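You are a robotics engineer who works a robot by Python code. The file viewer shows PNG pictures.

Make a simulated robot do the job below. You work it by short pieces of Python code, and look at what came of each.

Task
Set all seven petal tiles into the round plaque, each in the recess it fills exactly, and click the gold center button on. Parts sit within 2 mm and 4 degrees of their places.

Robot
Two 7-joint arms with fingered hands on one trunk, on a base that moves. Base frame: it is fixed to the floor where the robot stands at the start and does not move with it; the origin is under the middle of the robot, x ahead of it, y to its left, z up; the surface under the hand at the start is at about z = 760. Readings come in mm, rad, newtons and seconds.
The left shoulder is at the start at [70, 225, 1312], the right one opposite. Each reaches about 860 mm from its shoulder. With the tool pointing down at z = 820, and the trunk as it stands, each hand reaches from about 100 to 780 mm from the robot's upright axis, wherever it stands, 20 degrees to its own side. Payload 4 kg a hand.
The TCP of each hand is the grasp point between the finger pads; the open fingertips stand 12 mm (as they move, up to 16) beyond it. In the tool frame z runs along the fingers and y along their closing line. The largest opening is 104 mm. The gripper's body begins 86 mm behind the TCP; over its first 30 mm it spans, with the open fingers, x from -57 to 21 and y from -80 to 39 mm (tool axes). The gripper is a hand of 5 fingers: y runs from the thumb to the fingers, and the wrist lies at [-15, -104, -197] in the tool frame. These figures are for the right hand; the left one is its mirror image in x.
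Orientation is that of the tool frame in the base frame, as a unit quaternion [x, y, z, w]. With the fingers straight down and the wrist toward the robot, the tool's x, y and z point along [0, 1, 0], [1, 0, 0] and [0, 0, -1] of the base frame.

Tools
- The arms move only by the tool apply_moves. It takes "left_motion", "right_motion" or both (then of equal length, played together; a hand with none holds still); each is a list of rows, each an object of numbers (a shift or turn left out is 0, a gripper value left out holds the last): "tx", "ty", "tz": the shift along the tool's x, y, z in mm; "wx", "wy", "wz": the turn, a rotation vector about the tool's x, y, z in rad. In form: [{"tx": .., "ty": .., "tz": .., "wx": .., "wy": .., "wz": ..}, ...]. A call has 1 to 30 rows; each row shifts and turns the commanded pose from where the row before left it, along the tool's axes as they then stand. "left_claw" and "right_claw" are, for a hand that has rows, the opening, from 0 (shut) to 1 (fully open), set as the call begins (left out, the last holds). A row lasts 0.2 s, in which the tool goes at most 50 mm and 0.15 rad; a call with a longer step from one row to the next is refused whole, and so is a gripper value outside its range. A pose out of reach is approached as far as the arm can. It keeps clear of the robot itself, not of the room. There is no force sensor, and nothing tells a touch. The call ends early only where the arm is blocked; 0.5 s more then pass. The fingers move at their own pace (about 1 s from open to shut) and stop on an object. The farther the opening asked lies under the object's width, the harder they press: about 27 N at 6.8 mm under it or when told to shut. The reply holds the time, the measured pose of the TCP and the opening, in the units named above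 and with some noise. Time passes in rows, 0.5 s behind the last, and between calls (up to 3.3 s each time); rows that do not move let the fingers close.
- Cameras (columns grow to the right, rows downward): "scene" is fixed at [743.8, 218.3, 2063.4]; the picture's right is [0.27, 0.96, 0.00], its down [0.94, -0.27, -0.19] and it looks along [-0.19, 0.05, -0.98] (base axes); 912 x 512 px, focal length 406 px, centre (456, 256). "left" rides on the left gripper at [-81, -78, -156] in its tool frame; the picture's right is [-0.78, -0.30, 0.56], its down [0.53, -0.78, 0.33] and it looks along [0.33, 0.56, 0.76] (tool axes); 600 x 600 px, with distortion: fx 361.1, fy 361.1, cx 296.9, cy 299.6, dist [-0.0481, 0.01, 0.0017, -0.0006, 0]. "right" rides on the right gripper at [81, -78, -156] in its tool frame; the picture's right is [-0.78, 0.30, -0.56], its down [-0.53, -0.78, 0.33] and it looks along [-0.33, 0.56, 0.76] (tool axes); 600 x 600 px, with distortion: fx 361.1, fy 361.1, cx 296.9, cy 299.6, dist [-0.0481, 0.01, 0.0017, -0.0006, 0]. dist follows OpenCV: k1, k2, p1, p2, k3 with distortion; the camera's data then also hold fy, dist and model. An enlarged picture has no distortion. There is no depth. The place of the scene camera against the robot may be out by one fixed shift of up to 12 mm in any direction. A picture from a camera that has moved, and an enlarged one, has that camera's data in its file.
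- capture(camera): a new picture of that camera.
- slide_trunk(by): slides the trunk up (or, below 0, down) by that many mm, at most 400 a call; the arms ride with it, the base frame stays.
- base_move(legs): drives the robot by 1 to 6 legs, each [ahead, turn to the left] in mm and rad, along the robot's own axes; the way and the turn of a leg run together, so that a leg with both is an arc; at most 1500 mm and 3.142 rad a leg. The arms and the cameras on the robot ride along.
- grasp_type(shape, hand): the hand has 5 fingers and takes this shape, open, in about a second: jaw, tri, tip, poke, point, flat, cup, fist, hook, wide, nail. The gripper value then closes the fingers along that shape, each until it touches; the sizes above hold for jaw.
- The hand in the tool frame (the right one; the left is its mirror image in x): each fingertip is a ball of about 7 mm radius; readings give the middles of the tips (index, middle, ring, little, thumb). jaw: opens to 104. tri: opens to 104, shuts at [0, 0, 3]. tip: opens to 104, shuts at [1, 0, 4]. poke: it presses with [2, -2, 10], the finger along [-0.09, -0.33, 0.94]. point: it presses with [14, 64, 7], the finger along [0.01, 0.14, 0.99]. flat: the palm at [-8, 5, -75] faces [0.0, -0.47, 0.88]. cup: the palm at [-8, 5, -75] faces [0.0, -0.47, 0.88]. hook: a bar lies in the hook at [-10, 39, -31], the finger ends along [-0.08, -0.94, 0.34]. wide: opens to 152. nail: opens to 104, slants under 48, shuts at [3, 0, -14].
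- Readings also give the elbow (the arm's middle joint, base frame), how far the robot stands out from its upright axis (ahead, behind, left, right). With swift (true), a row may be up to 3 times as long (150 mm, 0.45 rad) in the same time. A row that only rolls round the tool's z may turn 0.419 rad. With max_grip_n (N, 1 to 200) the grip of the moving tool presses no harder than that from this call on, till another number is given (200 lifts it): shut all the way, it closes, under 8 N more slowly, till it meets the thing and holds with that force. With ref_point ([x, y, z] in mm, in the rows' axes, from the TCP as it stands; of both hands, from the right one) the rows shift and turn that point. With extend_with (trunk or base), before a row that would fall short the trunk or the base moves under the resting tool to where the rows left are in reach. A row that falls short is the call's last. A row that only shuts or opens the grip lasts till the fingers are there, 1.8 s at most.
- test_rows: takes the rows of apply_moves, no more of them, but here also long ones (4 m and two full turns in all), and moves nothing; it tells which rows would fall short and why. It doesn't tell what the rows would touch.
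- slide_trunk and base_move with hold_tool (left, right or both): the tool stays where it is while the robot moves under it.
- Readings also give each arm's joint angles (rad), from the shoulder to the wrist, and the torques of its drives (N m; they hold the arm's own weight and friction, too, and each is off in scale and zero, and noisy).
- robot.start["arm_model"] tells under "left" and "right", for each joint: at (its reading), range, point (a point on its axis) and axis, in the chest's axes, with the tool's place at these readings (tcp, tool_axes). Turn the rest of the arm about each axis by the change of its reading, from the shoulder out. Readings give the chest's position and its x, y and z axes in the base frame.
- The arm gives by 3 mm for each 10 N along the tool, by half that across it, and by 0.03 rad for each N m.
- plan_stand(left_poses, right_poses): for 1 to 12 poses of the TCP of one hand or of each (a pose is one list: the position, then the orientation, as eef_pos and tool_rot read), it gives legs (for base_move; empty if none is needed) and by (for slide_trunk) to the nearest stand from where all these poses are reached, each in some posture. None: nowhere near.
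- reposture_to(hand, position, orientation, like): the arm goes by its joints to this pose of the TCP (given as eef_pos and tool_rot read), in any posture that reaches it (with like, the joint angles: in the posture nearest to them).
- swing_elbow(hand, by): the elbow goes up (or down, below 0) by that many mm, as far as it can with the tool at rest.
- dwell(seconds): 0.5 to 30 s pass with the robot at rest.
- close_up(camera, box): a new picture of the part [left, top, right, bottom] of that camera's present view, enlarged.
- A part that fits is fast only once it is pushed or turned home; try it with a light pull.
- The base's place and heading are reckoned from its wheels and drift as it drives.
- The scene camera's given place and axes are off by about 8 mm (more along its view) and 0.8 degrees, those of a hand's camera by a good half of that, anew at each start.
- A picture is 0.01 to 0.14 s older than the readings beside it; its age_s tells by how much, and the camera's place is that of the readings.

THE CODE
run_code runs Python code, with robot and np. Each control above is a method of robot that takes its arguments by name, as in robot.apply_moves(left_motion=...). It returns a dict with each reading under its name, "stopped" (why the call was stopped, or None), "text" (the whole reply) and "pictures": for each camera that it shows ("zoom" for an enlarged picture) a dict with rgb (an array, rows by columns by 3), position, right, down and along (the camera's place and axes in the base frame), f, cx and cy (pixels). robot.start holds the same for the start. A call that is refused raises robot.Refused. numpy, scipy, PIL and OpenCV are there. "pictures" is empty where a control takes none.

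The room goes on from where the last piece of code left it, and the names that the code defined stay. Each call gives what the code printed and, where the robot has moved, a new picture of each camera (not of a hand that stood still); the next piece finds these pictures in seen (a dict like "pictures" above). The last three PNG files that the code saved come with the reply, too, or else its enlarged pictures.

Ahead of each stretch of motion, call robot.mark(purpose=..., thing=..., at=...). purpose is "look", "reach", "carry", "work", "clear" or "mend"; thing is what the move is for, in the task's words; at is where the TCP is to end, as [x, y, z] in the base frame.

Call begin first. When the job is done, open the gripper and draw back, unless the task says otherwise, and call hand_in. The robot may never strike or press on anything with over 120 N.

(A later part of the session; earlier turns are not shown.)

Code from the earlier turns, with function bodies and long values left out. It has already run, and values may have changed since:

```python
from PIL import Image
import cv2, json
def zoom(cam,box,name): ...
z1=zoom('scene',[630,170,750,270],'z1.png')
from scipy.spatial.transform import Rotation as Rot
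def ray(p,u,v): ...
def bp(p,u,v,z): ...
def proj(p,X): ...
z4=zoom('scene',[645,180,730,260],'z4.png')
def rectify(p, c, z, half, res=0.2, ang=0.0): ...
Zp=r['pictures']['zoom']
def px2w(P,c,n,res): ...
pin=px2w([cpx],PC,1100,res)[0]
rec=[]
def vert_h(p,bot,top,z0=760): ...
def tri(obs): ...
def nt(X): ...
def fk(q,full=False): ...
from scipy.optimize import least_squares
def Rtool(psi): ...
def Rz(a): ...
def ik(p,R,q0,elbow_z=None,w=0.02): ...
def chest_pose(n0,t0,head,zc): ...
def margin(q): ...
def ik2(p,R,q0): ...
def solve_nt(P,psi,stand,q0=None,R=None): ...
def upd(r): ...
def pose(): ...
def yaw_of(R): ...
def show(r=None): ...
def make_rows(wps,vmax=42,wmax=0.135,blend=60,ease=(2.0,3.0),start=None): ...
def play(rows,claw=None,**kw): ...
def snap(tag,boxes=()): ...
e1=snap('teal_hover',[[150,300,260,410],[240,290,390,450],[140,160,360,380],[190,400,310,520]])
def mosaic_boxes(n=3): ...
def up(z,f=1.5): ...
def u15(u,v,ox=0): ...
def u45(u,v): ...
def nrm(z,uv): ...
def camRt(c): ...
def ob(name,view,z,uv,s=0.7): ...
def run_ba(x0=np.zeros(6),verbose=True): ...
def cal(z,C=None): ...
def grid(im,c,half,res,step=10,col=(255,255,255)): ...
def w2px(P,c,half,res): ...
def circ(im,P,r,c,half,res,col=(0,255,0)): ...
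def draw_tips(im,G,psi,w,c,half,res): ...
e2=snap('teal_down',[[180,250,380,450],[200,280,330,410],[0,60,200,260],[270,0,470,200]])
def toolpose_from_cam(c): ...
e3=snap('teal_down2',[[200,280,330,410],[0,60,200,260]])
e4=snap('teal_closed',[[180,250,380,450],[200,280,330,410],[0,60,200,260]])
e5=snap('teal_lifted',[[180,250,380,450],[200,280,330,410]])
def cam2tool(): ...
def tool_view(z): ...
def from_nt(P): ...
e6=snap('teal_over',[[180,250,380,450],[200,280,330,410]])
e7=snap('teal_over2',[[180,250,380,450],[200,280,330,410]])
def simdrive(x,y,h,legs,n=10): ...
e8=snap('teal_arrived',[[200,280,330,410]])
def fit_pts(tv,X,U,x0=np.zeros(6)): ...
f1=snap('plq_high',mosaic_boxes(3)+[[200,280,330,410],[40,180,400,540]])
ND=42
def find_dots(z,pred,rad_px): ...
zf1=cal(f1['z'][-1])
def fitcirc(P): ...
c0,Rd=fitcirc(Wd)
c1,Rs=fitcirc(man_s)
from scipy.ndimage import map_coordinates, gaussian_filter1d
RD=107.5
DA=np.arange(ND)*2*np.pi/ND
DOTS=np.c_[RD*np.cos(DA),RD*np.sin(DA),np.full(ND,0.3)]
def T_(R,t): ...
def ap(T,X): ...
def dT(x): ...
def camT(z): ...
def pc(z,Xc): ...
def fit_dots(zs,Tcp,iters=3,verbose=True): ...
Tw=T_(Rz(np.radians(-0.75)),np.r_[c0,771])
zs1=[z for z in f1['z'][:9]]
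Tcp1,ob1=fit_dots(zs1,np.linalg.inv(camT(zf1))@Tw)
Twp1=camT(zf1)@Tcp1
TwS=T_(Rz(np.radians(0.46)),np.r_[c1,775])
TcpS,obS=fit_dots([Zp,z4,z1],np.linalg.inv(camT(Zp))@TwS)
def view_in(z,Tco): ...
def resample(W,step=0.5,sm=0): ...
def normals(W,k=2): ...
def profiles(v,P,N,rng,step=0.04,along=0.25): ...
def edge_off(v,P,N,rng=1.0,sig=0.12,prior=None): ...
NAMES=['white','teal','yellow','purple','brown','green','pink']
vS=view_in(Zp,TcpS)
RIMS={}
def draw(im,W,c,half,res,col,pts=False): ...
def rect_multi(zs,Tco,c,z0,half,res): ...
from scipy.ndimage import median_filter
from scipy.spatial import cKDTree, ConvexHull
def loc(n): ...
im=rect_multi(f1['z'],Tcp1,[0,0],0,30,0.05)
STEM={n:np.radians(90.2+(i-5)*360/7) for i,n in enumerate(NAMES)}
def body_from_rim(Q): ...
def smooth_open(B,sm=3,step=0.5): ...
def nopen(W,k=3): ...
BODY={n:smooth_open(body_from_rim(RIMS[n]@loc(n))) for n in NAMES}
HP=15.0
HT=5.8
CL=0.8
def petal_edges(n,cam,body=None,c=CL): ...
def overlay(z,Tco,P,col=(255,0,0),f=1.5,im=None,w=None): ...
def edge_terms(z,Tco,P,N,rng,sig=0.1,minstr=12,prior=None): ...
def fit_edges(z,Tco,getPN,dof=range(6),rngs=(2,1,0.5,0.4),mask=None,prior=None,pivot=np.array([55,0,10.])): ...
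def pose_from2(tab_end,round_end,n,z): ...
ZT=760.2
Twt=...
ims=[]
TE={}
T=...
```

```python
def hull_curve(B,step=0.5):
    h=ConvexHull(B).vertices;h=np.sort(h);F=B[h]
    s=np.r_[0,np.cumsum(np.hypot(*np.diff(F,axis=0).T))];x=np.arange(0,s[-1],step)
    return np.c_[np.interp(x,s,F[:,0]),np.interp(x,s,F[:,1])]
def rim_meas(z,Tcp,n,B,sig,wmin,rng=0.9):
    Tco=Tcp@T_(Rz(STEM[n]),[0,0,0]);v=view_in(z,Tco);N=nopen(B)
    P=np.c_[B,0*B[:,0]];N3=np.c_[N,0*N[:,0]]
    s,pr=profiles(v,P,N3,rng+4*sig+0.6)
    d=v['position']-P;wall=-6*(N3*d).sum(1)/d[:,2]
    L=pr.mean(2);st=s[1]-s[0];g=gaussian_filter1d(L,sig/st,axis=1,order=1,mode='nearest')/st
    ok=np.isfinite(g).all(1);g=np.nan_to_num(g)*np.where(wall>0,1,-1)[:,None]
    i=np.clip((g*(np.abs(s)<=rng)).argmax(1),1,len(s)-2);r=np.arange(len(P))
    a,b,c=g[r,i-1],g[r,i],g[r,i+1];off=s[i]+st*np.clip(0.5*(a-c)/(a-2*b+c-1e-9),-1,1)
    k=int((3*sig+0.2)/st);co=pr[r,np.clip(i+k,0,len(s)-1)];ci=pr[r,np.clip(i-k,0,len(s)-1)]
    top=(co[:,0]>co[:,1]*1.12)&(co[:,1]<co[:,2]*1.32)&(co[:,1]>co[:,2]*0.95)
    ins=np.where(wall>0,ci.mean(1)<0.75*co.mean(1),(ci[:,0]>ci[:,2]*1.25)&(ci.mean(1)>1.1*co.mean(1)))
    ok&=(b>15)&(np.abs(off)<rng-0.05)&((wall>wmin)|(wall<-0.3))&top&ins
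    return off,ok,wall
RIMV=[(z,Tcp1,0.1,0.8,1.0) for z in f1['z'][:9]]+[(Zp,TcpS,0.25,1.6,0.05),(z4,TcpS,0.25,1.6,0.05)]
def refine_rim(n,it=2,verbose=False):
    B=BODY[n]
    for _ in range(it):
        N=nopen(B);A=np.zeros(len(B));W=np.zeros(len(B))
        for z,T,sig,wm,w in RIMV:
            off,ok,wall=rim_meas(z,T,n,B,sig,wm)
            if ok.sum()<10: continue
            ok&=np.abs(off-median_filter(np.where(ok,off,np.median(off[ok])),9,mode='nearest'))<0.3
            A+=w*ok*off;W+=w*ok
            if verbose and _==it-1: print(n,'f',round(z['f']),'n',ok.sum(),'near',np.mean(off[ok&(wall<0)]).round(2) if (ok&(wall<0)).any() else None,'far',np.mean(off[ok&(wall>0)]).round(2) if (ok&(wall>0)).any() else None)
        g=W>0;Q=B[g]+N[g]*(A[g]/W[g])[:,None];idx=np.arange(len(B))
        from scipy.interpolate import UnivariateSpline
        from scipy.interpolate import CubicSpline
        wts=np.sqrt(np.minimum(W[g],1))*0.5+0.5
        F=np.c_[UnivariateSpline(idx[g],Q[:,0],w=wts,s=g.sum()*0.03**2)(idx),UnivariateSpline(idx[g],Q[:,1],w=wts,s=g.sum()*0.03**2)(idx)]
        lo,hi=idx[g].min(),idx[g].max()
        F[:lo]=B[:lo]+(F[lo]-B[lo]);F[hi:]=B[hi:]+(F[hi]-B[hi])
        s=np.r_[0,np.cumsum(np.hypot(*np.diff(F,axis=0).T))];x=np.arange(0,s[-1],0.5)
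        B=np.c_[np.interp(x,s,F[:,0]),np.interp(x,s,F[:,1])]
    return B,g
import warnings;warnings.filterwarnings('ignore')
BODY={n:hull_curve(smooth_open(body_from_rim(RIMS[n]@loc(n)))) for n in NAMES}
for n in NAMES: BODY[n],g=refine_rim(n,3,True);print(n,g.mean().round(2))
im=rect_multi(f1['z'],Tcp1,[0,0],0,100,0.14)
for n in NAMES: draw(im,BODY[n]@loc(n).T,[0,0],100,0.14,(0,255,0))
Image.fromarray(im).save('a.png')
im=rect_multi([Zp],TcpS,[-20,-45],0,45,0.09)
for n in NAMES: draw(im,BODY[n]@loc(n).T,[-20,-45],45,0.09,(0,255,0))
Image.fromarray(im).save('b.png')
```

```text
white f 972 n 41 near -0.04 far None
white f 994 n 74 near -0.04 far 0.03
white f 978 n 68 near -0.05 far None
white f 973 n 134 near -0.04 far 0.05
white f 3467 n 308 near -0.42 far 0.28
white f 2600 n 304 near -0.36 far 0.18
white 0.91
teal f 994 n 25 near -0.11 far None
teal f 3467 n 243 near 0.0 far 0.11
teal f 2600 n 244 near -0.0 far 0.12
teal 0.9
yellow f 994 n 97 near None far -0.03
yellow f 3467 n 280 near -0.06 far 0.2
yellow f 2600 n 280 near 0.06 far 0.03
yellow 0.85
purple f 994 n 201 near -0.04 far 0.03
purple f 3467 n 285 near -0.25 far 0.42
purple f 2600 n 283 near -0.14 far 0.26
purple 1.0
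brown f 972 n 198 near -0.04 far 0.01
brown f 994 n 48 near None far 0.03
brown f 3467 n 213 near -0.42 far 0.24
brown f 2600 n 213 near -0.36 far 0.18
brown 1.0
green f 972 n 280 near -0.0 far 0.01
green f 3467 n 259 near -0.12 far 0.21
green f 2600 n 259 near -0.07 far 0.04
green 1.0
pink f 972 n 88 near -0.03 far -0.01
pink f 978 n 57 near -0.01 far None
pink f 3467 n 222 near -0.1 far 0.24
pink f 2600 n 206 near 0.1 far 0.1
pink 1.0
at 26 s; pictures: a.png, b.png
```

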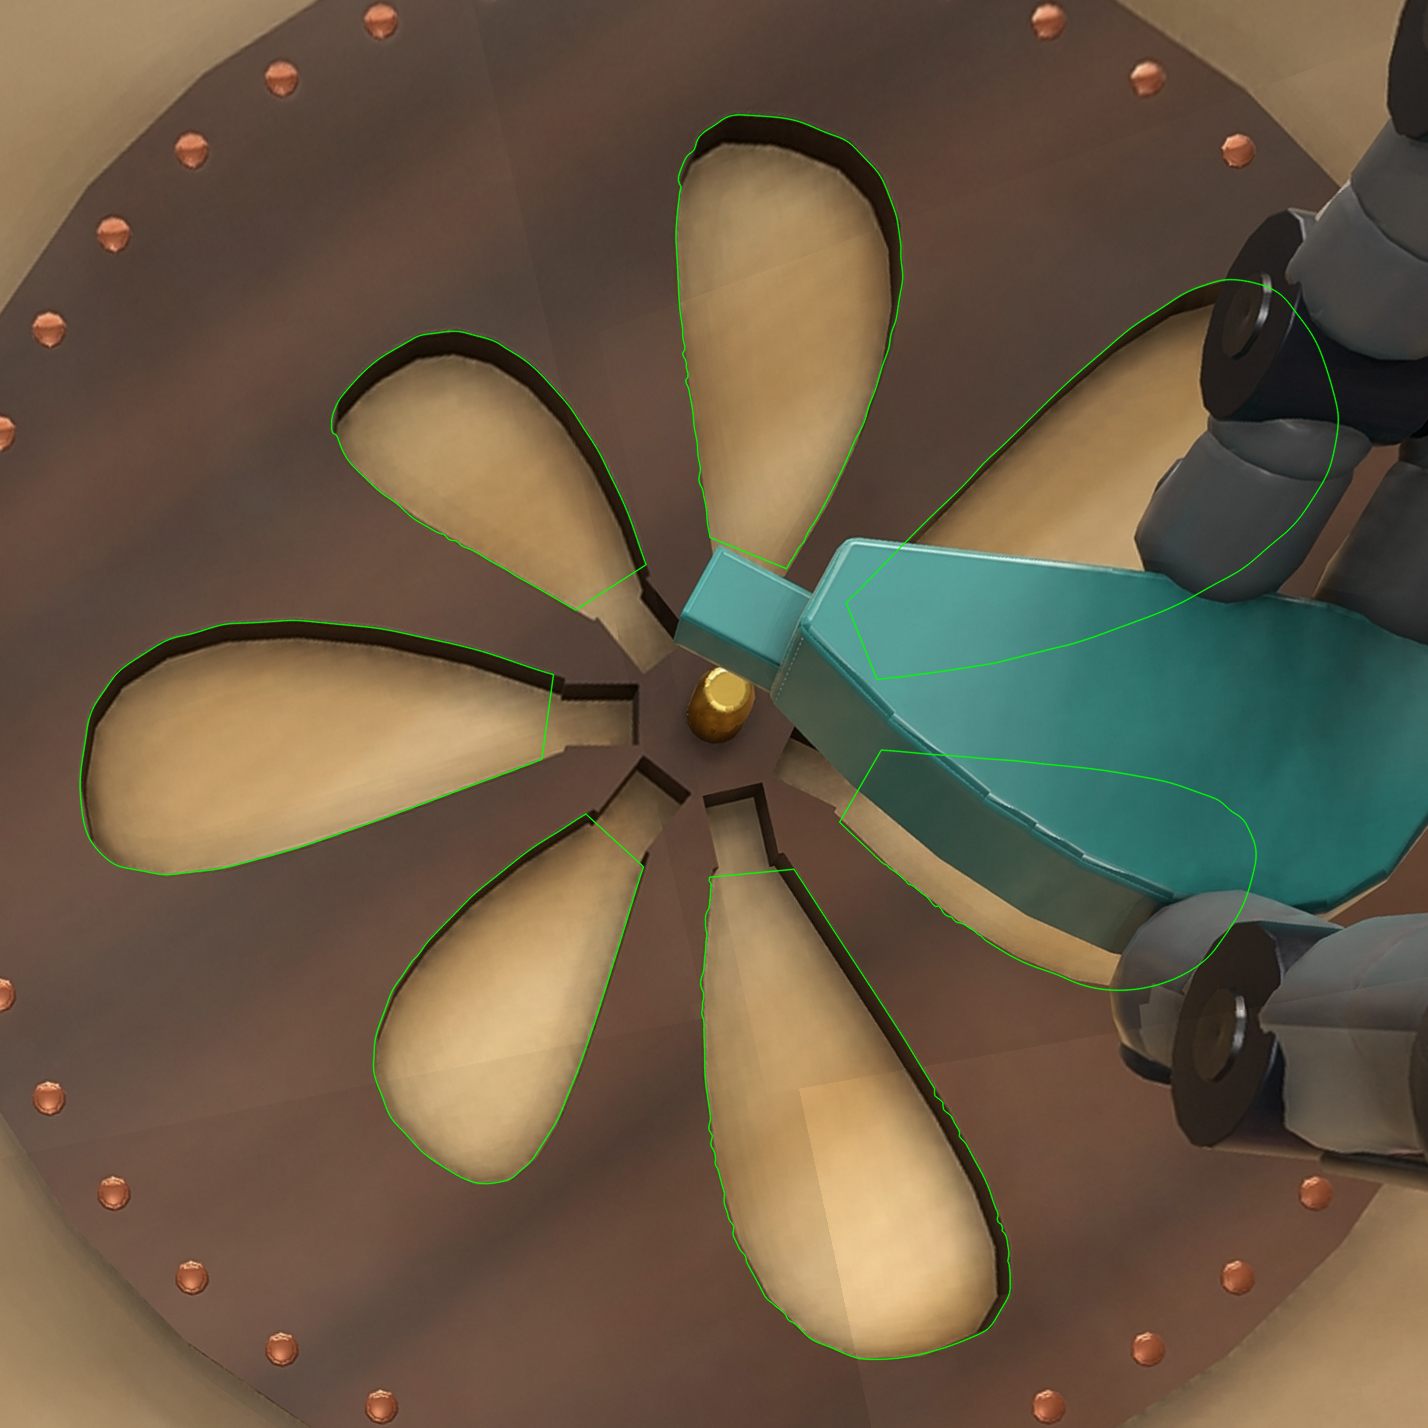

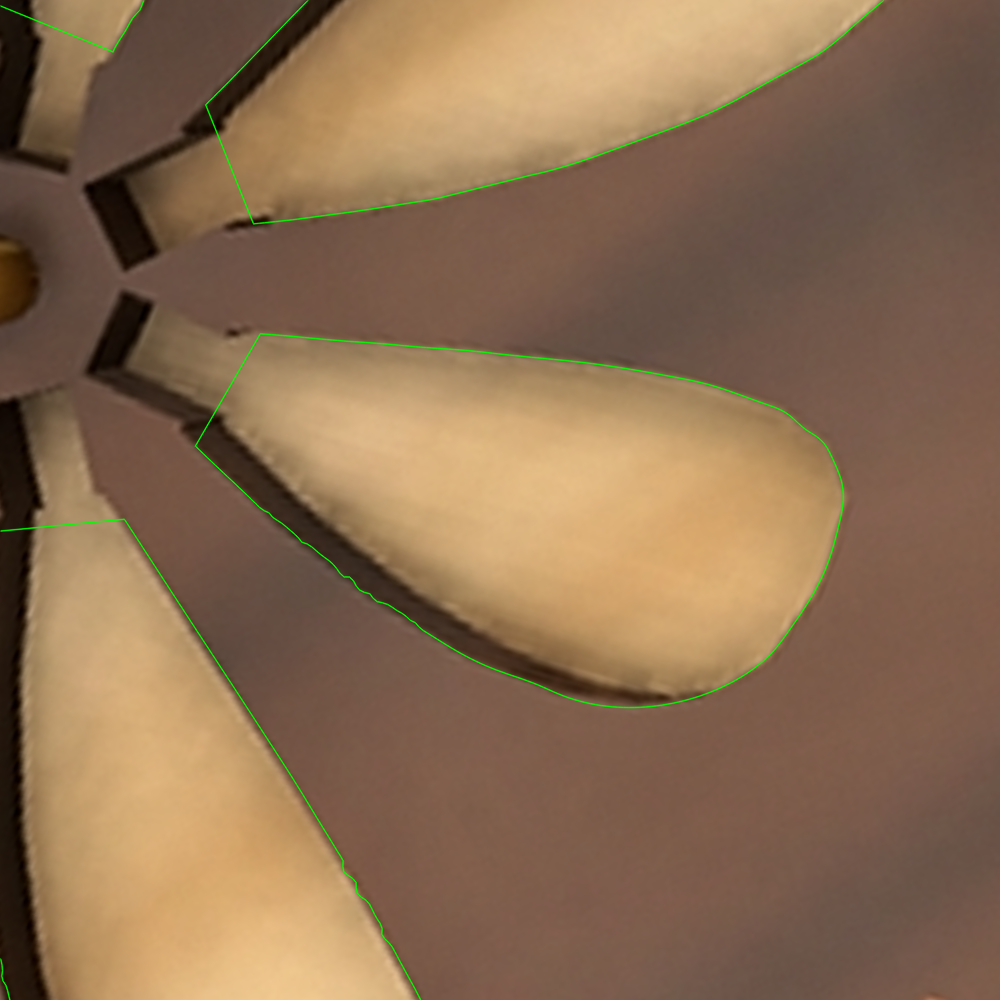

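```python
DOTS[:,2]=0.0
Tcp1,ob1=fit_dots(zs1,Tcp1);TcpS,obS=fit_dots([Zp,z4,z1],TcpS)
def refine_pose_rims(zs,Tcp,names,sig,wm,dof=(2,3,4)):
    for it in range(2):
        PP=[];NN_=[];O=[]
        for z in zs:
            for n in names:
                off,ok,wall=rim_meas(z,Tcp,n,BODY[n],sig,wm)
                if ok.sum()<10: continue
                PP.append(BODY[n][ok]@loc(n).T);NN_.append(nopen(BODY[n])[ok]@loc(n).T);O.append(off[ok])
        P=np.vstack(PP);N=np.vstack(NN_);O=np.concatenate(O)
        A=np.c_[N[:,1]*P[:,0]-N[:,0]*P[:,1],N,np.ones(len(N))]
        s=least_squares(lambda x:A@x-O,np.zeros(4),loss='cauchy',f_scale=0.1)
        Tcp=Tcp@dT(np.r_[0,0,s.x[0],s.x[1],s.x[2],0])
        print('rim shift',np.degrees(s.x[0]).round(3),s.x[1:],len(O))
    return Tcp
RIMV=[(z,Tcp1,0.1,0.8,1.0) for z in f1['z'][:9]]+[(Zp,TcpS,0.25,1.6,0.001),(z4,TcpS,0.25,1.6,0.001)]
def clean(B):
    return B
for n in ['white','purple','brown','green','pink']: BODY[n],g=refine_rim(n,1)
TcpS1=refine_pose_rims([Zp],TcpS,['purple','brown','green','pink','white'],0.25,1.6)
TcpS2=refine_pose_rims([z4],TcpS,['purple','brown','green','pink','white'],0.25,1.6)
RIMV=[(z,Tcp1,0.1,0.8,1.0) for z in f1['z'][:9]]+[(Zp,TcpS1,0.25,1.6,0.05),(z4,TcpS2,0.25,1.6,0.05)]
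def polysmooth(B,tol=0.07):
    from scipy.signal import savgol_filter
    F=np.c_[savgol_filter(B[:,0],9,1),savgol_filter(B[:,1],9,1)]
    curv=np.linalg.norm(np.c_[savgol_filter(B[:,0],21,2,deriv=2),savgol_filter(B[:,1],21,2,deriv=2)],axis=1)/0.25
    F2=np.c_[savgol_filter(B[:,0],21,2),savgol_filter(B[:,1],21,2)];F3=np.c_[savgol_filter(B[:,0],7,2),savgol_filter(B[:,1],7,2)]
    w=np.clip((curv-0.03)/0.03,0,1)[:,None]
    return w*F3+(1-w)*F2
for n in NAMES:
    BODY[n]=polysmooth(BODY[n]);BODY[n],g=refine_rim(n,1,n in('teal','purple'));BODY[n]=polysmooth(BODY[n])
def feat(z):
    if 'feat' not in z:
        L=np.log(z['rgb'].astype(np.float32)+12)
        z['feat']=np.stack([(L[...,0]-L[...,1])*150,(L[...,2]-L[...,1])*150,L.mean(2)*25],2)
    d=dict(z);d['rgb']=z['feat'];return d
ims=[]
for tag,z in (('e1',e1['z'][0]),('e2',e2['z'][1]),('e3',e3['z'][0])):
    Tco=np.linalg.inv(camT(cal(z)))@Twt
    Tco,P,N,ok,s=fit_edges(feat(z),Tco,lambda c:petal_edges('teal',c),dof=[2,3,4],rngs=(3,2,1.5,1.5))
    TE[tag]=Tco
    P,N,kind,idx=petal_edges('teal',np.linalg.inv(Tco)[:3,3])
    q,nn,ok,off,ci,co=edge_terms(feat(z),Tco,P,N,1.5)
    print(tag,[np.median(off[ok&(kind==k)]).round(2) for k in range(3)])
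    im=overlay(z,Tco,P);im=overlay(z,Tco,(P+N*off[:,None])[ok],(255,255,0),im=im);ims.append(im)
Image.fromarray(np.hstack(ims[1:])).save('a.png')
```

```text
dots 34 35 median res mm 0.015 max 0.14
dots 37 103 median res mm 0.058 max 0.23
rim shift 0.0 [0.01 0.21 0.  ] 1283
rim shift -0.0 [ 0. -0.  0.] 1283
rim shift -0.01 [-0.1   0.06  0.  ] 1263
rim shift -0.0 [0. 0. 0.] 1261
teal f 994 n 23 near 0.0 far None
teal f 3467 n 247 near 0.17 far -0.15
teal f 2600 n 247 near 0.17 far -0.17
purple f 994 n 203 near -0.01 far 0.0
purple f 3467 n 281 near 0.06 far 0.05
purple f 2600 n 281 near 0.05 far 0.04
e1 [np.float64(-0.1), np.float64(-0.38), np.float64(0.0)]
e2 [np.float64(-0.74), np.float64(-0.19), np.float64(-0.09)]
e3 [np.float64(-0.08), np.float64(-0.28), np.float64(-0.02)]
at 26 s; pictures: a.png
```

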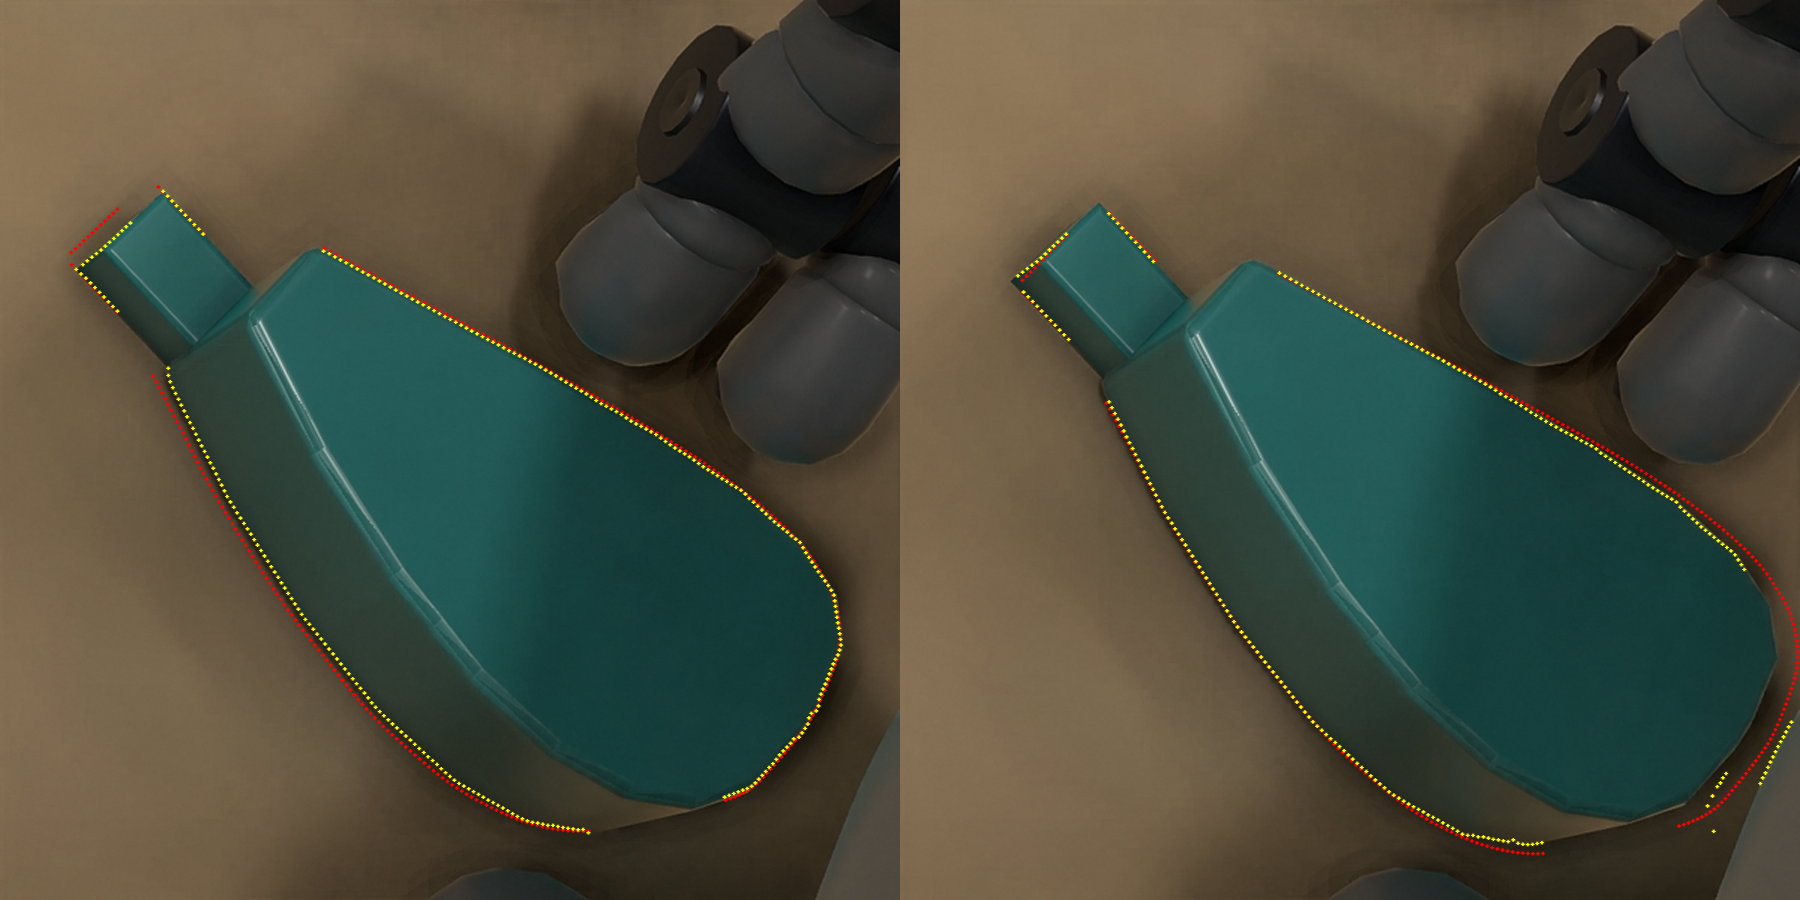

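```python
PAR=dict(c=1.2,tw=3.5,te=11.8,HP=15.0,HT=5.8)
def petal_edges(n,cam,par=None,ref=None):
    par=par or PAR
    B=BODY[n];N=nopen(B);P=B-par['c']*N
    d=cam[:2]-B;d/=np.linalg.norm(d,axis=1)[:,None];f=(N*d).sum(1)
    out=[];idx=np.arange(len(P));keep=B[:,0]>23.5
    for sel,z,k in ((keep&(f>0.12),0.15,0),(keep&(f<-0.05),par['HP']-0.15,1)):
        out.append(np.c_[P[sel],np.full(sel.sum(),z),N[sel],np.zeros(sel.sum()),np.full(sel.sum(),k),idx[sel]])
    xs=np.arange(12.8,19,0.4);ys=np.arange(-2.6,2.7,0.3)
    for PP,nn in ((np.c_[xs,0*xs+par['tw']],(0,1)),(np.c_[xs,0*xs-par['tw']],(0,-1)),(np.c_[0*ys+par['te'],ys],(-1,0))):
        dd=cam[:2]-np.array([12,0]);near=dd@np.array(nn)>0
        out.append(np.c_[PP,np.full(len(PP),0.1 if near else par['HT']-0.1),np.tile(nn,(len(PP),1)),np.zeros(len(PP)),np.full(len(PP),2),np.full(len(PP),-1)])
    o=np.vstack(out);return o[:,:3],o[:,3:6],o[:,6].astype(int),o[:,7].astype(int)
def fit_par(n,z,Tco,keys,dof,rngs=(2,1,0.6),par=None):
    par=dict(par or PAR);dof=list(dof)
    for rng in rngs:
        cam=np.linalg.inv(Tco)[:3,3]
        P,N,kind,idx=petal_edges(n,cam,par)
        q,nn,ok,off,ci,co=edge_terms(feat(z),Tco,P,N,rng,prior=rng)
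        def un(x):
            y=np.zeros(6);y[dof]=x[:len(dof)];pp=dict(par)
            for k,v in zip(keys,x[len(dof):]): pp[k]=par[k]+v
            return Tco@dT(y),pp
        def f(x):
            T,pp=un(x);Xc=ap(T,petal_edges(n,cam,pp)[0][ok]);return ((Xc[:,:2]/Xc[:,2:]-q[ok])*nn[ok]).sum(1)*Xc[:,2]
        s=least_squares(f,np.zeros(len(dof)+len(keys)),loss='cauchy',f_scale=max(0.1,rng/4));Tco,par=un(s.x)
    return Tco,par,s
ims=[]
for tag,z in (('e1',e1['z'][0]),('e2',e2['z'][1]),('e2b',e2['z'][0]),('e3',e3['z'][0]),('e4',e4['z'][1])):
    T0_=np.linalg.inv(camT(cal(z)))@(camT(cal(e2['z'][1]))@TE['e2']) if tag!='e1' else TE['e1']
    if tag in('e3','e4'): T0_=T0_@dT(np.r_[0,0,0,0.0,0,0])
    for keys,dof in ((['c','tw','te'],[2,3,4]),(['c','tw','te'],[2,3,4,5])):
        T,pp,s=fit_par('teal',z,T0_,keys,dof,rngs=(3,2,1,0.6))
        W=camT(cal(z))@T
        print(tag,{k:round(v,2) for k,v in pp.items()},ap(W,[50,0,0])[0],'med',np.median(np.abs(s.fun)).round(3))
    TE[tag]=T
    ims.append(overlay(z,T,petal_edges('teal',np.linalg.inv(T)[:3,3],pp)[0]))
Image.fromarray(np.hstack([ims[1],ims[3]])).save('a.png')
```

```text
e1 {'c': np.float64(1.29), 'tw': np.float64(2.04), 'te': np.float64(12.73), 'HP': 15.0, 'HT': 5.8} [609.28  23.77 760.2 ] med 0.041
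e1 {'c': np.float64(0.72), 'tw': np.float64(2.17), 'te': np.float64(11.19), 'HP': 15.0, 'HT': 5.8} [611.4   20.91 752.7 ] med 0.04
e2 {'c': np.float64(1.2), 'tw': np.float64(3.81), 'te': np.float64(12.6), 'HP': 15.0, 'HT': 5.8} [610.61  23.17 760.2 ] med 0.05
e2 {'c': np.float64(0.77), 'tw': np.float64(3.97), 'te': np.float64(11.51), 'HP': 15.0, 'HT': 5.8} [611.97  21.05 756.47] med 0.044
e2b {'c': np.float64(0.8), 'tw': np.float64(4.04), 'te': np.float64(11.52), 'HP': 15.0, 'HT': 5.8} [612.01  21.07 756.47] med 0.038
e2b {'c': np.float64(0.89), 'tw': np.float64(3.96), 'te': np.float64(11.76), 'HP': 15.0, 'HT': 5.8} [611.71  21.54 757.29] med 0.043
e3 {'c': np.float64(0.92), 'tw': np.float64(1.41), 'te': np.float64(11.94), 'HP': 15.0, 'HT': 5.8} [611.18  21.24 756.47] med 0.04
e3 {'c': np.float64(0.8), 'tw': np.float64(1.44), 'te': np.float64(11.63), 'HP': 15.0, 'HT': 5.8} [611.58  20.61 755.39] med 0.041
e4 {'c': np.float64(0.85), 'tw': np.float64(1.51), 'te': np.float64(11.82), 'HP': 15.0, 'HT': 5.8} [610.51  20.86 756.47] med 0.043
e4 {'c': np.float64(1.15), 'tw': np.float64(2.98), 'te': np.float64(12.56), 'HP': 15.0, 'HT': 5.8} [609.61  22.34 758.97] med 0.034
at 26 s; pictures: a.png
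```

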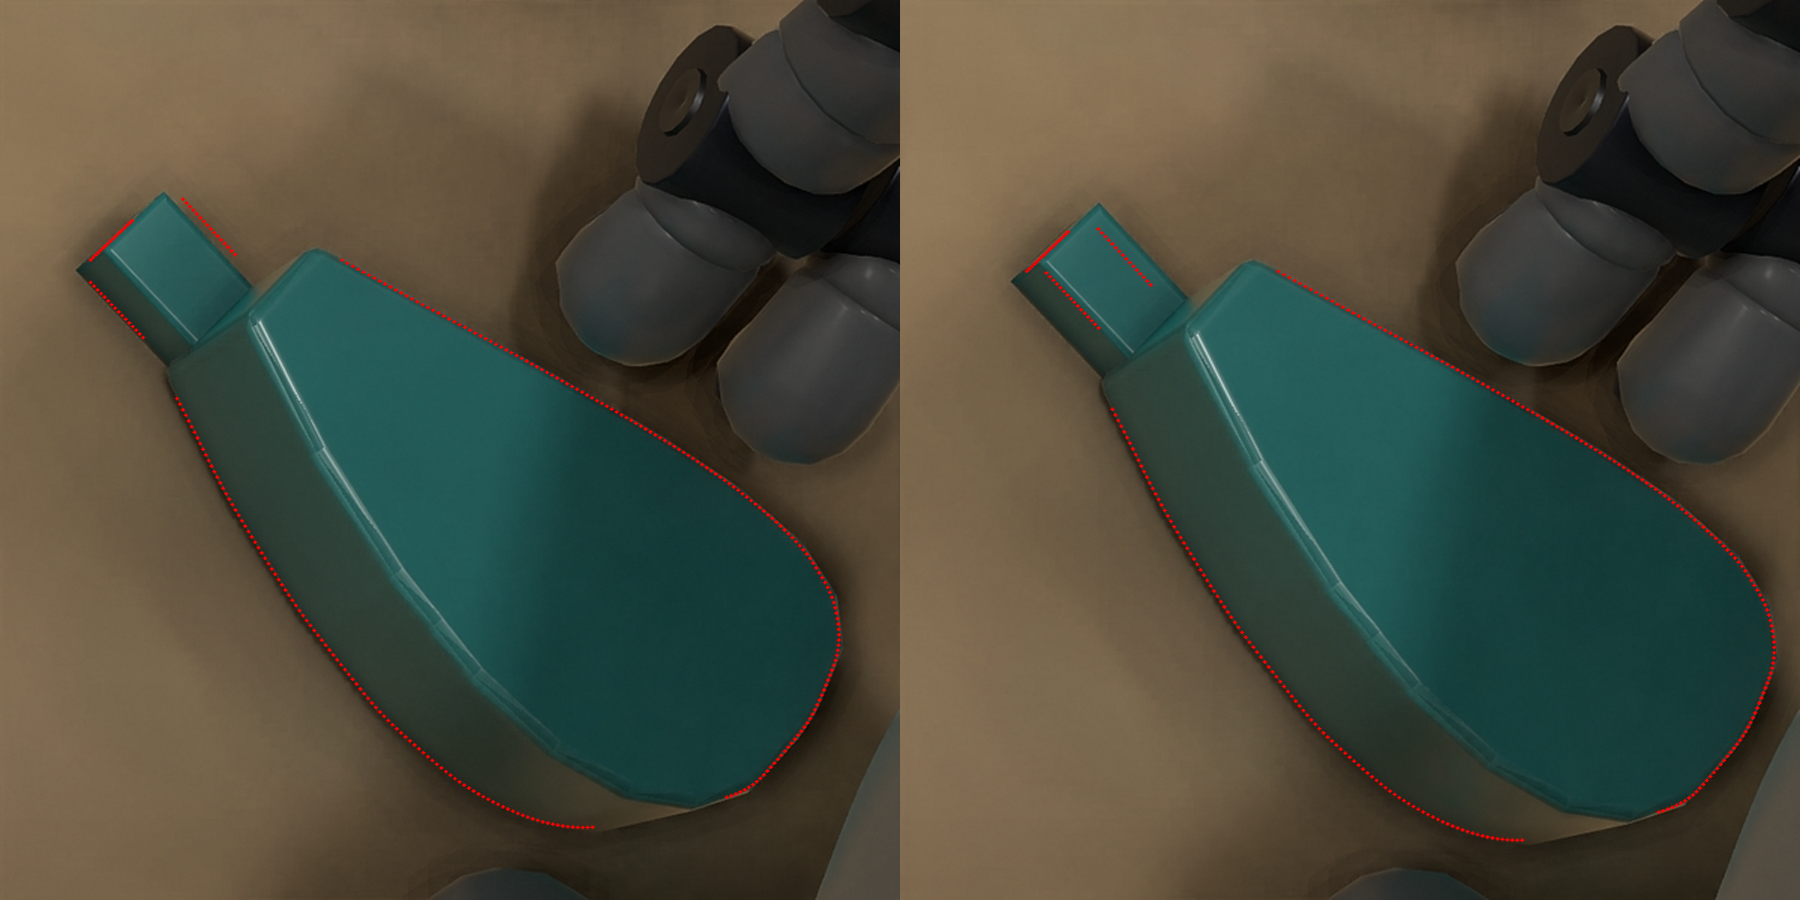

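```python
def rescale(k):
    global RD,DOTS,BODY,Tcp1,TcpS1,TcpS2
    RD*=k;DOTS*=k
    for n in NAMES: BODY[n]=BODY[n]*k
    for T in (Tcp1,TcpS1,TcpS2): T[:3,3]*=k
rescale(0.975)
PAR=dict(c=0.78,tw=3.45,te=11.2,HP=15.3,HT=5.9)
print((camT(zf1)@Tcp1)[:3,3])
OFF={}
def petal_edges(n,cam,par=None,use_off=True,inner=True):
    par=par or PAR
    B=BODY[n];N=nopen(B);P=B-par['c']*N
    d=cam[:2]-B;d/=np.linalg.norm(d,axis=1)[:,None];f=(N*d).sum(1)
    out=[];idx=np.arange(len(P));keep=B[:,0]>22.5
    L=[(keep&(f>0.15),0.2,0),(keep&(f<-0.08),par['HP']-0.2,1)]+([(keep&(f>0.3),par['HP']-0.6,3)] if inner else [])
    for sel,z,k in L:
        out.append(np.c_[P[sel],np.full(sel.sum(),z),N[sel],np.zeros(sel.sum()),np.full(sel.sum(),k),idx[sel]+1000*k])
    xs=np.arange(12.2,18.5,0.3);ys=np.arange(-2.6,2.7,0.2)
    for j,(PP,nn) in enumerate(((np.c_[xs,0*xs+par['tw']],(0,1)),(np.c_[xs,0*xs-par['tw']],(0,-1)),(np.c_[0*ys+par['te'],ys],(-1,0)))):
        dd=cam[:2]-np.array([12,0]);near=dd@np.array(nn)>0
        out.append(np.c_[PP,np.full(len(PP),0.1 if near else par['HT']-0.1),np.tile(nn,(len(PP),1)),np.zeros(len(PP)),np.full(len(PP),2),2000+100*j+np.arange(len(PP))])
    o=np.vstack(out);P,N,kind,idx=o[:,:3],o[:,3:6],o[:,6].astype(int),o[:,7].astype(int)
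    if use_off and n in OFF:
        of=np.array([OFF[n].get(i,np.nan) for i in idx]);g=np.isfinite(of)
        P,N,kind,idx=(P+N*of[:,None])[g],N[g],kind[g],idx[g]
    return P,N,kind,idx
def level_fit(n,z,Tco,rngs=(3,2,1,0.7),free_z=True):
    OFF.pop(n,None)
    g=lambda c:petal_edges(n,c,inner=False)
    Tco=fit_edges(feat(z),Tco,g,dof=[2,3,4],rngs=rngs[:2])[0]
    for rng in rngs[1:]:
        P,N,kind,idx=g(np.linalg.inv(Tco)[:3,3]);q,nn,ok,off,ci,co=edge_terms(feat(z),Tco,P,N,rng,prior=rng)
        dof=[2,3,4,5] if free_z else [2,3,4]
        def full(x): y=np.zeros(6);y[dof]=x;return Tco@dT(y)
        def f(x): Xc=ap(full(x),P[ok]);return ((Xc[:,:2]/Xc[:,2:]-q[ok])*nn[ok]).sum(1)*Xc[:,2]
        s=least_squares(f,np.zeros(len(dof)),loss='soft_l1',f_scale=0.3);Tco=full(s.x)
    return Tco
def learn(n,z,Tco):
    OFF.pop(n,None)
    P,N,kind,idx=petal_edges(n,np.linalg.inv(Tco)[:3,3]);q,nn,ok,off,ci,co=edge_terms(feat(z),Tco,P,N,0.8,prior=0.8)
    for k in set(idx//100*0+kind):
        m=kind==k
        if k!=2: ok[m]&=np.abs(off[m]-median_filter(off[m],9,mode='nearest'))<0.2
    OFF[n]={i:o for i,o,k in zip(idx,off,ok) if k}
    print('offs',{k:np.median(off[ok&(kind==k)]).round(2) for k in (0,1,3)},'tab',[np.median(off[ok&(idx//100==j)]).round(2) for j in (20,21,22)],'rms',np.sqrt(np.mean(off[ok&(kind<2)]**2)).round(2))
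    return overlay(z,Tco,(P+N*off[:,None])[ok],(255,255,0),im=overlay(z,Tco,P))
T=TE['e3'].copy();T[:3,3]*=0.975
T=level_fit('teal',e3['z'][0],T);TE['e3']=T
print(ap(camT(cal(e3['z'][0]))@T,[50,0,0]))
ims=[learn('teal',e3['z'][0],T)]
def inhand(n,z,Tco,rngs=(3,2,1,0.5,0.4),verbose=True):
    Tco,P,N,ok,s=fit_edges(feat(z),Tco,lambda c:petal_edges(n,c),rngs=rngs)
    if verbose:
        W=T_(*cam2tool())@Tco;print('in tool',ap(W,[50,0,0])[0],'up',W[:3,2]*100,'yaw',np.degrees(np.arctan2(W[1,0],W[0,0])).round(2),'med',np.median(np.abs(s.fun)).round(3),'n',ok.sum())
    return Tco,overlay(z,Tco,P,w=ok)
for z in (e3['z'][0],e2['z'][1],e4['z'][1]): Th,im=inhand('teal',z,T)
Ttc=T_(*cam2tool())
Th=np.linalg.inv(Ttc)@dT(np.r_[np.radians([0.57,-7.19,-3.87]),4.49,-0.24,4.25])@Ttc@Th
for z in (e5['z'][1],e6['z'][1],e7['z'][1],e8['z'][0],f1['z'][9]): Th2,im=inhand('teal',z,Th)
Th=Th2
ims.append(im);Image.fromarray(np.hstack(ims)).save('a.png')
```

```text
[623.   999.36 778.09]
[[609.7   21.22 758.55]]
offs {0: np.float64(-0.12), 1: np.float64(-0.01), 3: np.float64(0.1)} tab [np.float64(-0.16), np.float64(0.15), np.float64(0.06)] rms 0.13
in tool [ 6.96  0.71 15.25] up [   0.28   -0.38 -100.  ] yaw -163.42 med 0.0 n 418
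in tool [ 9.54  0.72 16.7 ] up [  -0.08   -0.33 -100.  ] yaw -163.54 med 0.013 n 418
in tool [ 7.34 -1.4  13.33] up [ -1.12  11.07 -99.38] yaw -162.94 med 0.067 n 342
in tool [ 8.91 -1.21 19.43] up [ 12.45   2.41 -99.19] yaw -167.18 med 0.035 n 382
in tool [ 9.88 -2.52 18.45] up [ 13.53  13.1  -98.21] yaw -166.28 med 0.061 n 335
in tool [10.07 -2.27 18.42] up [ 14.47  11.61 -98.26] yaw -164.78 med 0.061 n 336
in tool [ 9.72 -1.05 20.25] up [ 11.99   9.07 -98.86] yaw -167.24 med 0.053 n 343
in tool [10.31 -1.37 19.24] up [ 13.63   6.63 -98.84] yaw -165.8 med 0.057 n 354
at 26 s; pictures: a.png
```

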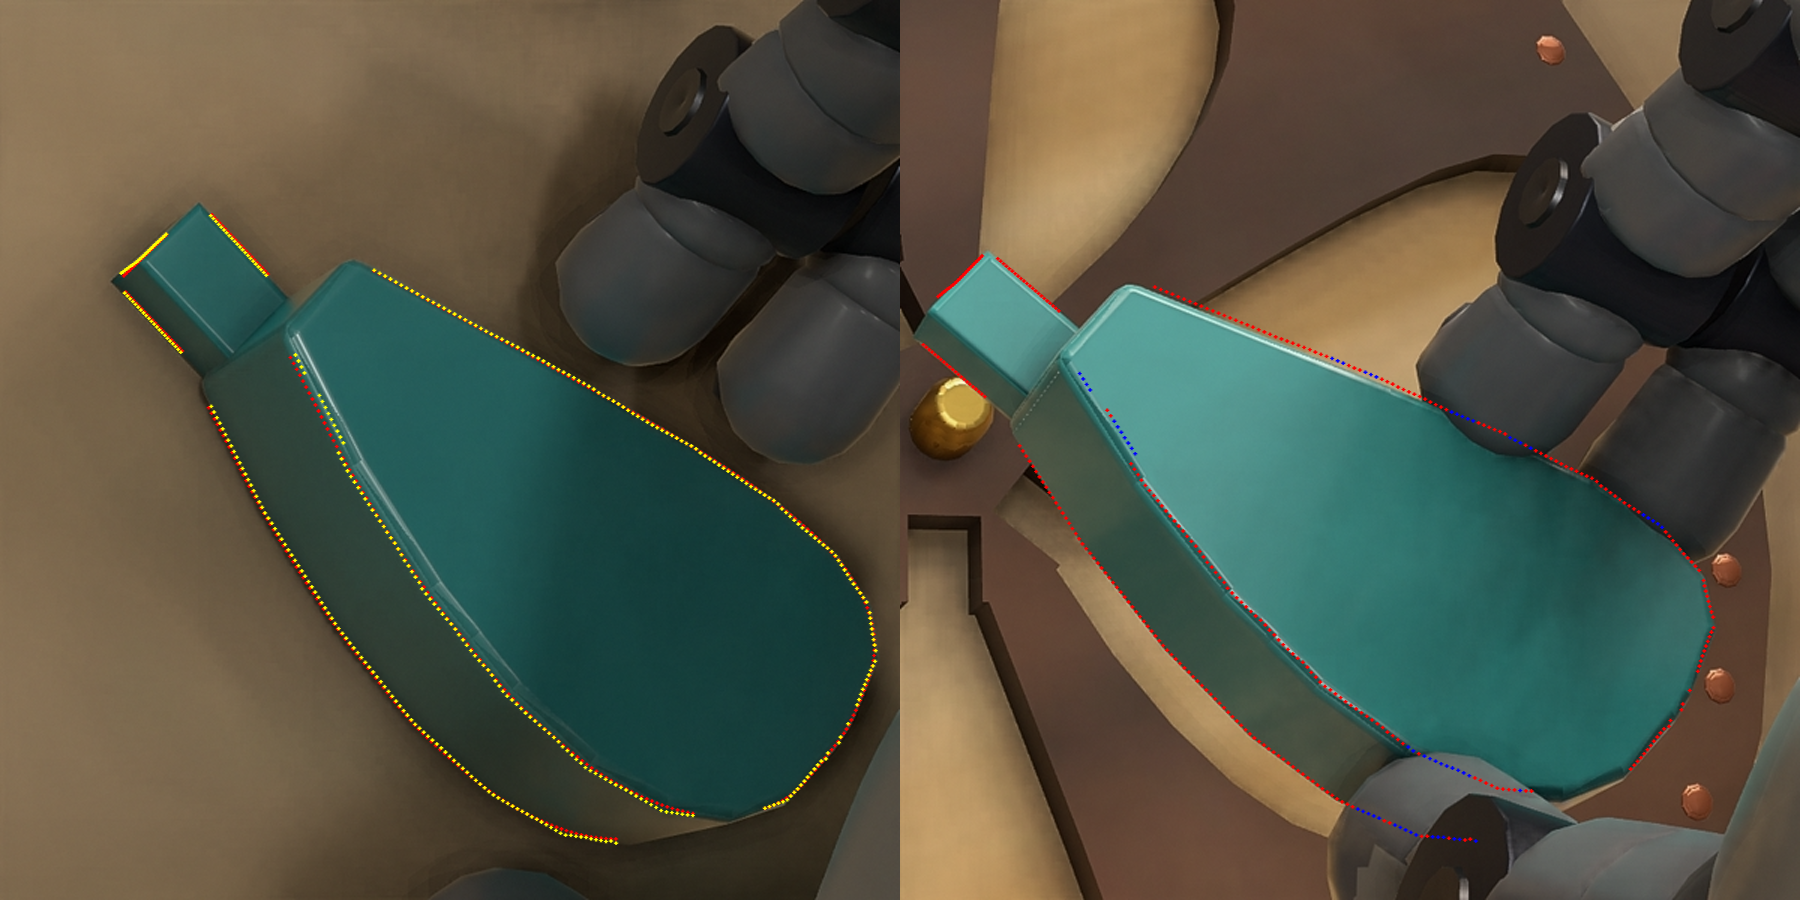

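```python
def hand_mask(tips):
    Tct=np.linalg.inv(T_(*cam2tool()));tips=np.array(tips,float)
    th=tips[4]
    balls=[(th,9.3),(th+[0,-4,-7],10),(th+[1,-9,-16],11),(th+[2,-12,-30],12),(th+[3,-14,-42],12.5)]
    fb=[(tips[0],8.0),(tips[1],8.0)]
    def m(q,fingers=True):
        ok=np.ones(len(q),bool)
        for c,r_ in balls+(fb if fingers else []):
            X=ap(Tct,c)[0];ok&=np.linalg.norm(q-X[:2]/X[2],axis=1)>r_/X[2]
        u=q*361.1+[296.9,299.6]
        ok&=np.hypot(u[:,0]-397,u[:,1]-418)>79
        return ok
    return m
def inhand(n,z,Tco,tips,rngs=(1.5,1,0.6,0.4,0.4),verbose=True,inner=True,wi=0.5):
    hm=hand_mask(tips);piv=np.array([55,0,10.]);Tp=T_(np.eye(3),piv);Ti=T_(np.eye(3),-piv)
    for j,rng in enumerate(rngs):
        P,N,kind,idx=petal_edges(n,np.linalg.inv(Tco)[:3,3],inner=inner and rng<0.7)
        q,nn,ok,off,ci,co=edge_terms(feat(z),Tco,P,N,rng,prior=rng)
        Xc=ap(Tco,P);ok&=hm(Xc[:,:2]/Xc[:,2:]);w=np.where(kind==3,wi,1)[ok]
        def f(x):
            Xc=ap(Tco@Tp@dT(x)@Ti,P[ok]);return np.r_[w*((Xc[:,:2]/Xc[:,2:]-q[ok])*nn[ok]).sum(1)*Xc[:,2],x[:2]*(15 if rng>0.9 else 2)]
        s=least_squares(f,np.zeros(6),loss='soft_l1' if rng>0.5 else 'cauchy',f_scale=0.1);Tco=Tco@Tp@dT(s.x)@Ti
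    if verbose:
        W=T_(*cam2tool())@Tco;print('in tool',ap(W,[50,0,0])[0],'up',W[:3,2]*100,'yaw',np.degrees(np.arctan2(W[1,0],W[0,0])).round(2),'med',np.median(np.abs(s.fun)).round(3),'p90',np.percentile(np.abs(s.fun),90).round(3),'n',ok.sum())
    return Tco,overlay(z,Tco,P,w=ok)
for inner in (False,True):
    T4,im4=inhand('teal',e4['z'][1],TE['e3'],e4['r']['right_fingertips'],inner=inner)
    Th=np.linalg.inv(Ttc)@dT(np.r_[np.radians([0.57,-7.19,-3.87]),4.49,-0.24,4.25])@Ttc@T4
    for e,z in ((e5,e5['z'][1]),(e6,e6['z'][1]),(e7,e7['z'][1]),(e8,e8['z'][0]),(f1,f1['z'][9])): Th2,im=inhand('teal',z,Th,e['r']['right_fingertips'],inner=inner)
Th=Th2
Image.fromarray(np.hstack([im4,im])).save('a.png')
```

```text
in tool [ 6.9  -0.23 14.72] up [  0.65   0.95 -99.99] yaw -163.51 med 0.008 p90 0.022 n 204
in tool [ 9.01 -1.15 19.27] up [ 14.5    0.47 -98.94] yaw -166.78 med 0.029 p90 0.079 n 228
in tool [ 9.68 -1.6  19.28] up [ 12.     0.94 -99.27] yaw -167.86 med 0.037 p90 0.098 n 235
in tool [ 9.9  -1.39 19.16] up [ 13.04  -0.71 -99.14] yaw -166.44 med 0.039 p90 0.078 n 231
in tool [10.09 -1.   19.53] up [  4.41   1.07 -99.9 ] yaw -170.09 med 0.051 p90 0.129 n 234
in tool [10.23 -1.   19.5 ] up [ 14.27   1.01 -98.97] yaw -166.13 med 0.03 p90 0.102 n 234
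in tool [ 6.91 -0.24 14.69] up [  0.49   0.96 -99.99] yaw -163.56 med 0.009 p90 0.022 n 272
in tool [ 8.99 -1.21 19.3 ] up [ 13.39   1.77 -99.08] yaw -167.01 med 0.038 p90 0.126 n 298
in tool [ 9.68 -1.62 19.27] up [ 11.72   1.23 -99.3 ] yaw -167.92 med 0.028 p90 0.101 n 302
in tool [ 9.9  -1.4  19.16] up [ 12.88  -0.55 -99.17] yaw -166.47 med 0.029 p90 0.079 n 300
in tool [10.07 -0.88 19.66] up [  5.6   -0.14 -99.84] yaw -169.87 med 0.066 p90 0.129 n 305
in tool [10.23 -0.97 19.5 ] up [ 14.46   0.55 -98.95] yaw -166.1 med 0.027 p90 0.11 n 306
at 26 s; pictures: a.png
```

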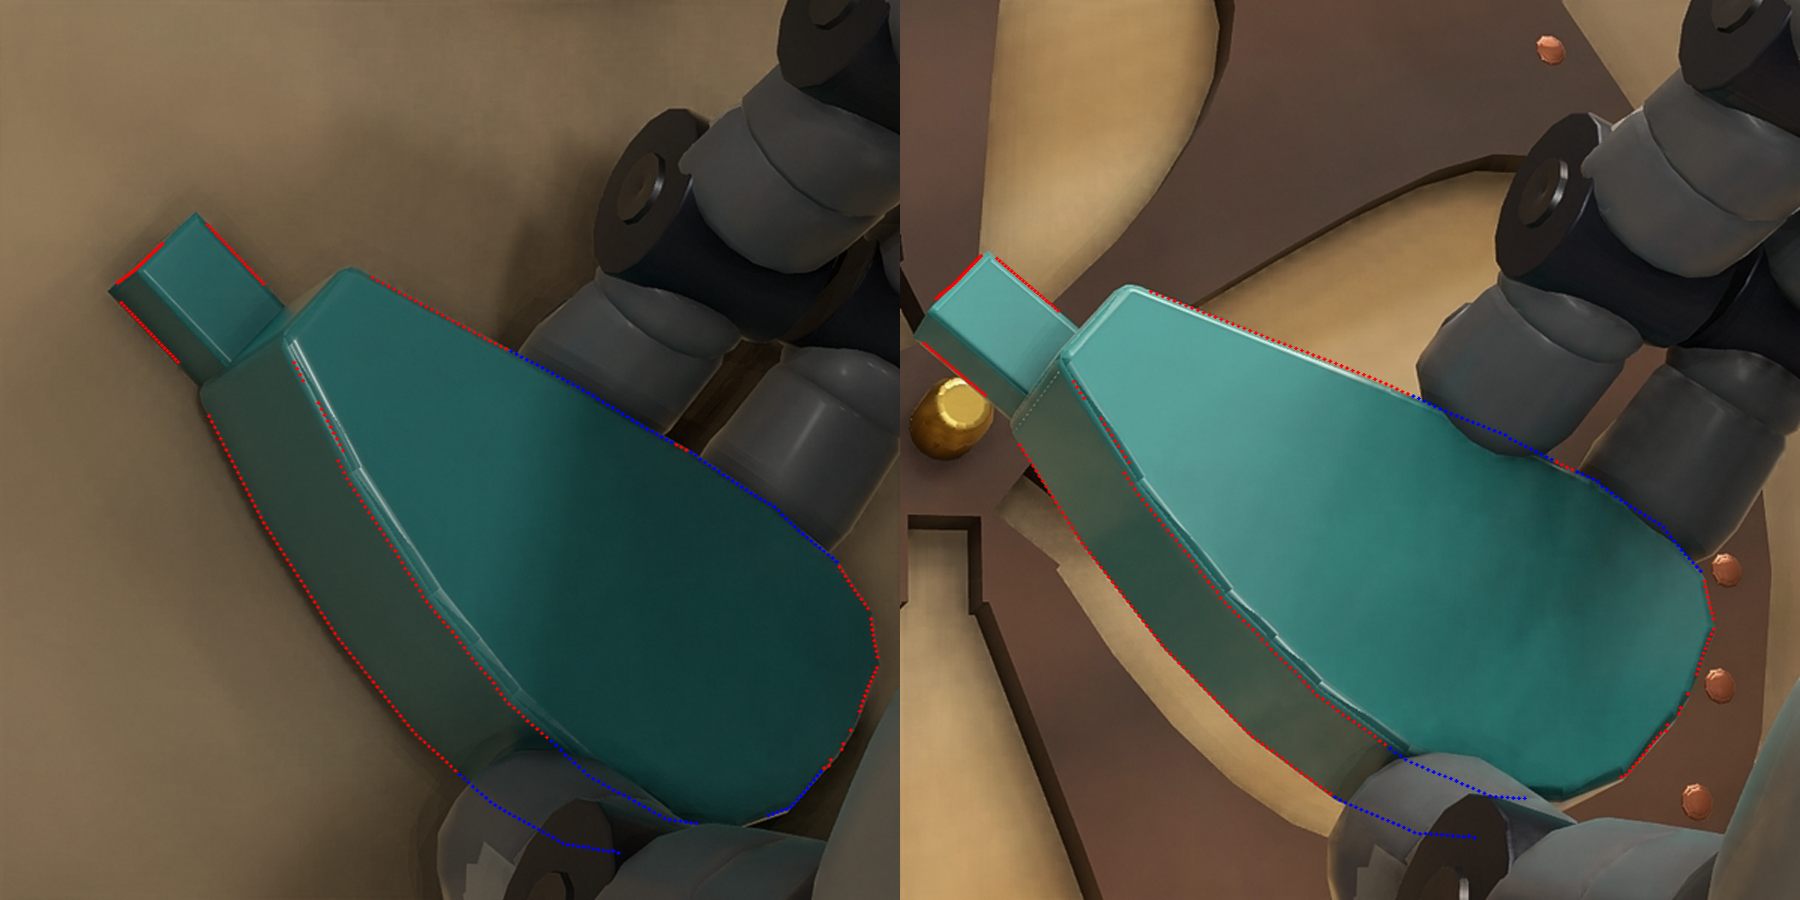

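```python
def rel_target(n,Tcp,Tco,h,dxy=(0,0)):
    Ttc=T_(*cam2tool())
    Tpo=T_(Rz(STEM[n]),[dxy[0],dxy[1],h])
    Tpt=np.linalg.inv(Ttc@Tcp);Tpt2=Tpo@np.linalg.inv(Ttc@Tco)
    return np.linalg.inv(Tpt)@Tpt2
def report(n,Tcp,Tco):
    E=np.linalg.inv(Tcp@T_(Rz(STEM[n]),[0,0,0]))@Tco
    L=BODY[n][:,0].max();yb=BODY[n][np.argmax(BODY[n][:,0]),1]
    pts=np.array([[11.2,0,0],[L,yb,0]])
    d=ap(E,pts)-pts
    print(n,'tab end d',d[0],'round end d',d[1],'rot deg',np.degrees(Rot.from_matrix(E[:3,:3]).as_rotvec()))
    return E
def world_of(D):
    p,R=pose();return p+R@D[:3,3],R@D[:3,:3]
E=report('teal',Tcp1,Th)
D=rel_target('teal',Tcp1,Th,5)
pg,Rg=world_of(D);print(pg,nt(pg),np.degrees(Rot.from_matrix(D[:3,:3]).as_rotvec()),Rg[:,2])
rows,ps=make_rows([(pg+[0,0,25],Rg),(pg,Rg)],vmax=24,blend=20,ease=(1.5,3))
print(len(rows),robot.test_rows(right_motion=rows)['text'])
za=zoom('scene',[650,165,760,245],'a.png')
```

```text
teal tab end d [-17.29 -29.76  88.86] round end d [-17.09 -32.12  90.41] rot deg [ 0.08 -1.35 -2.06]
[600.04 941.37 801.1 ] [810.29 767.89 801.1 ] [ 0.06  1.34 -2.06] [ 0.04  0.14 -0.99]
7 right hand would fall short: row 5, 6 (row 5: joint 3, 7 at its end (1 is at the shoulder); short by 18.0 mm and 0.0 rad; another posture of the arm reaches the last pose; with extend_with the robot looks for a place from which the rows are in reach)
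right fingertips at the last pose, as now bent (base frame): [[618.0, 945.0, 798.0], [614.0, 929.0, 796.0], [587.0, 907.0, 861.0], [583.0, 895.0, 866.0], [580.0, 946.0, 798.0]]
at 26 s; pictures: scene, a.png
```

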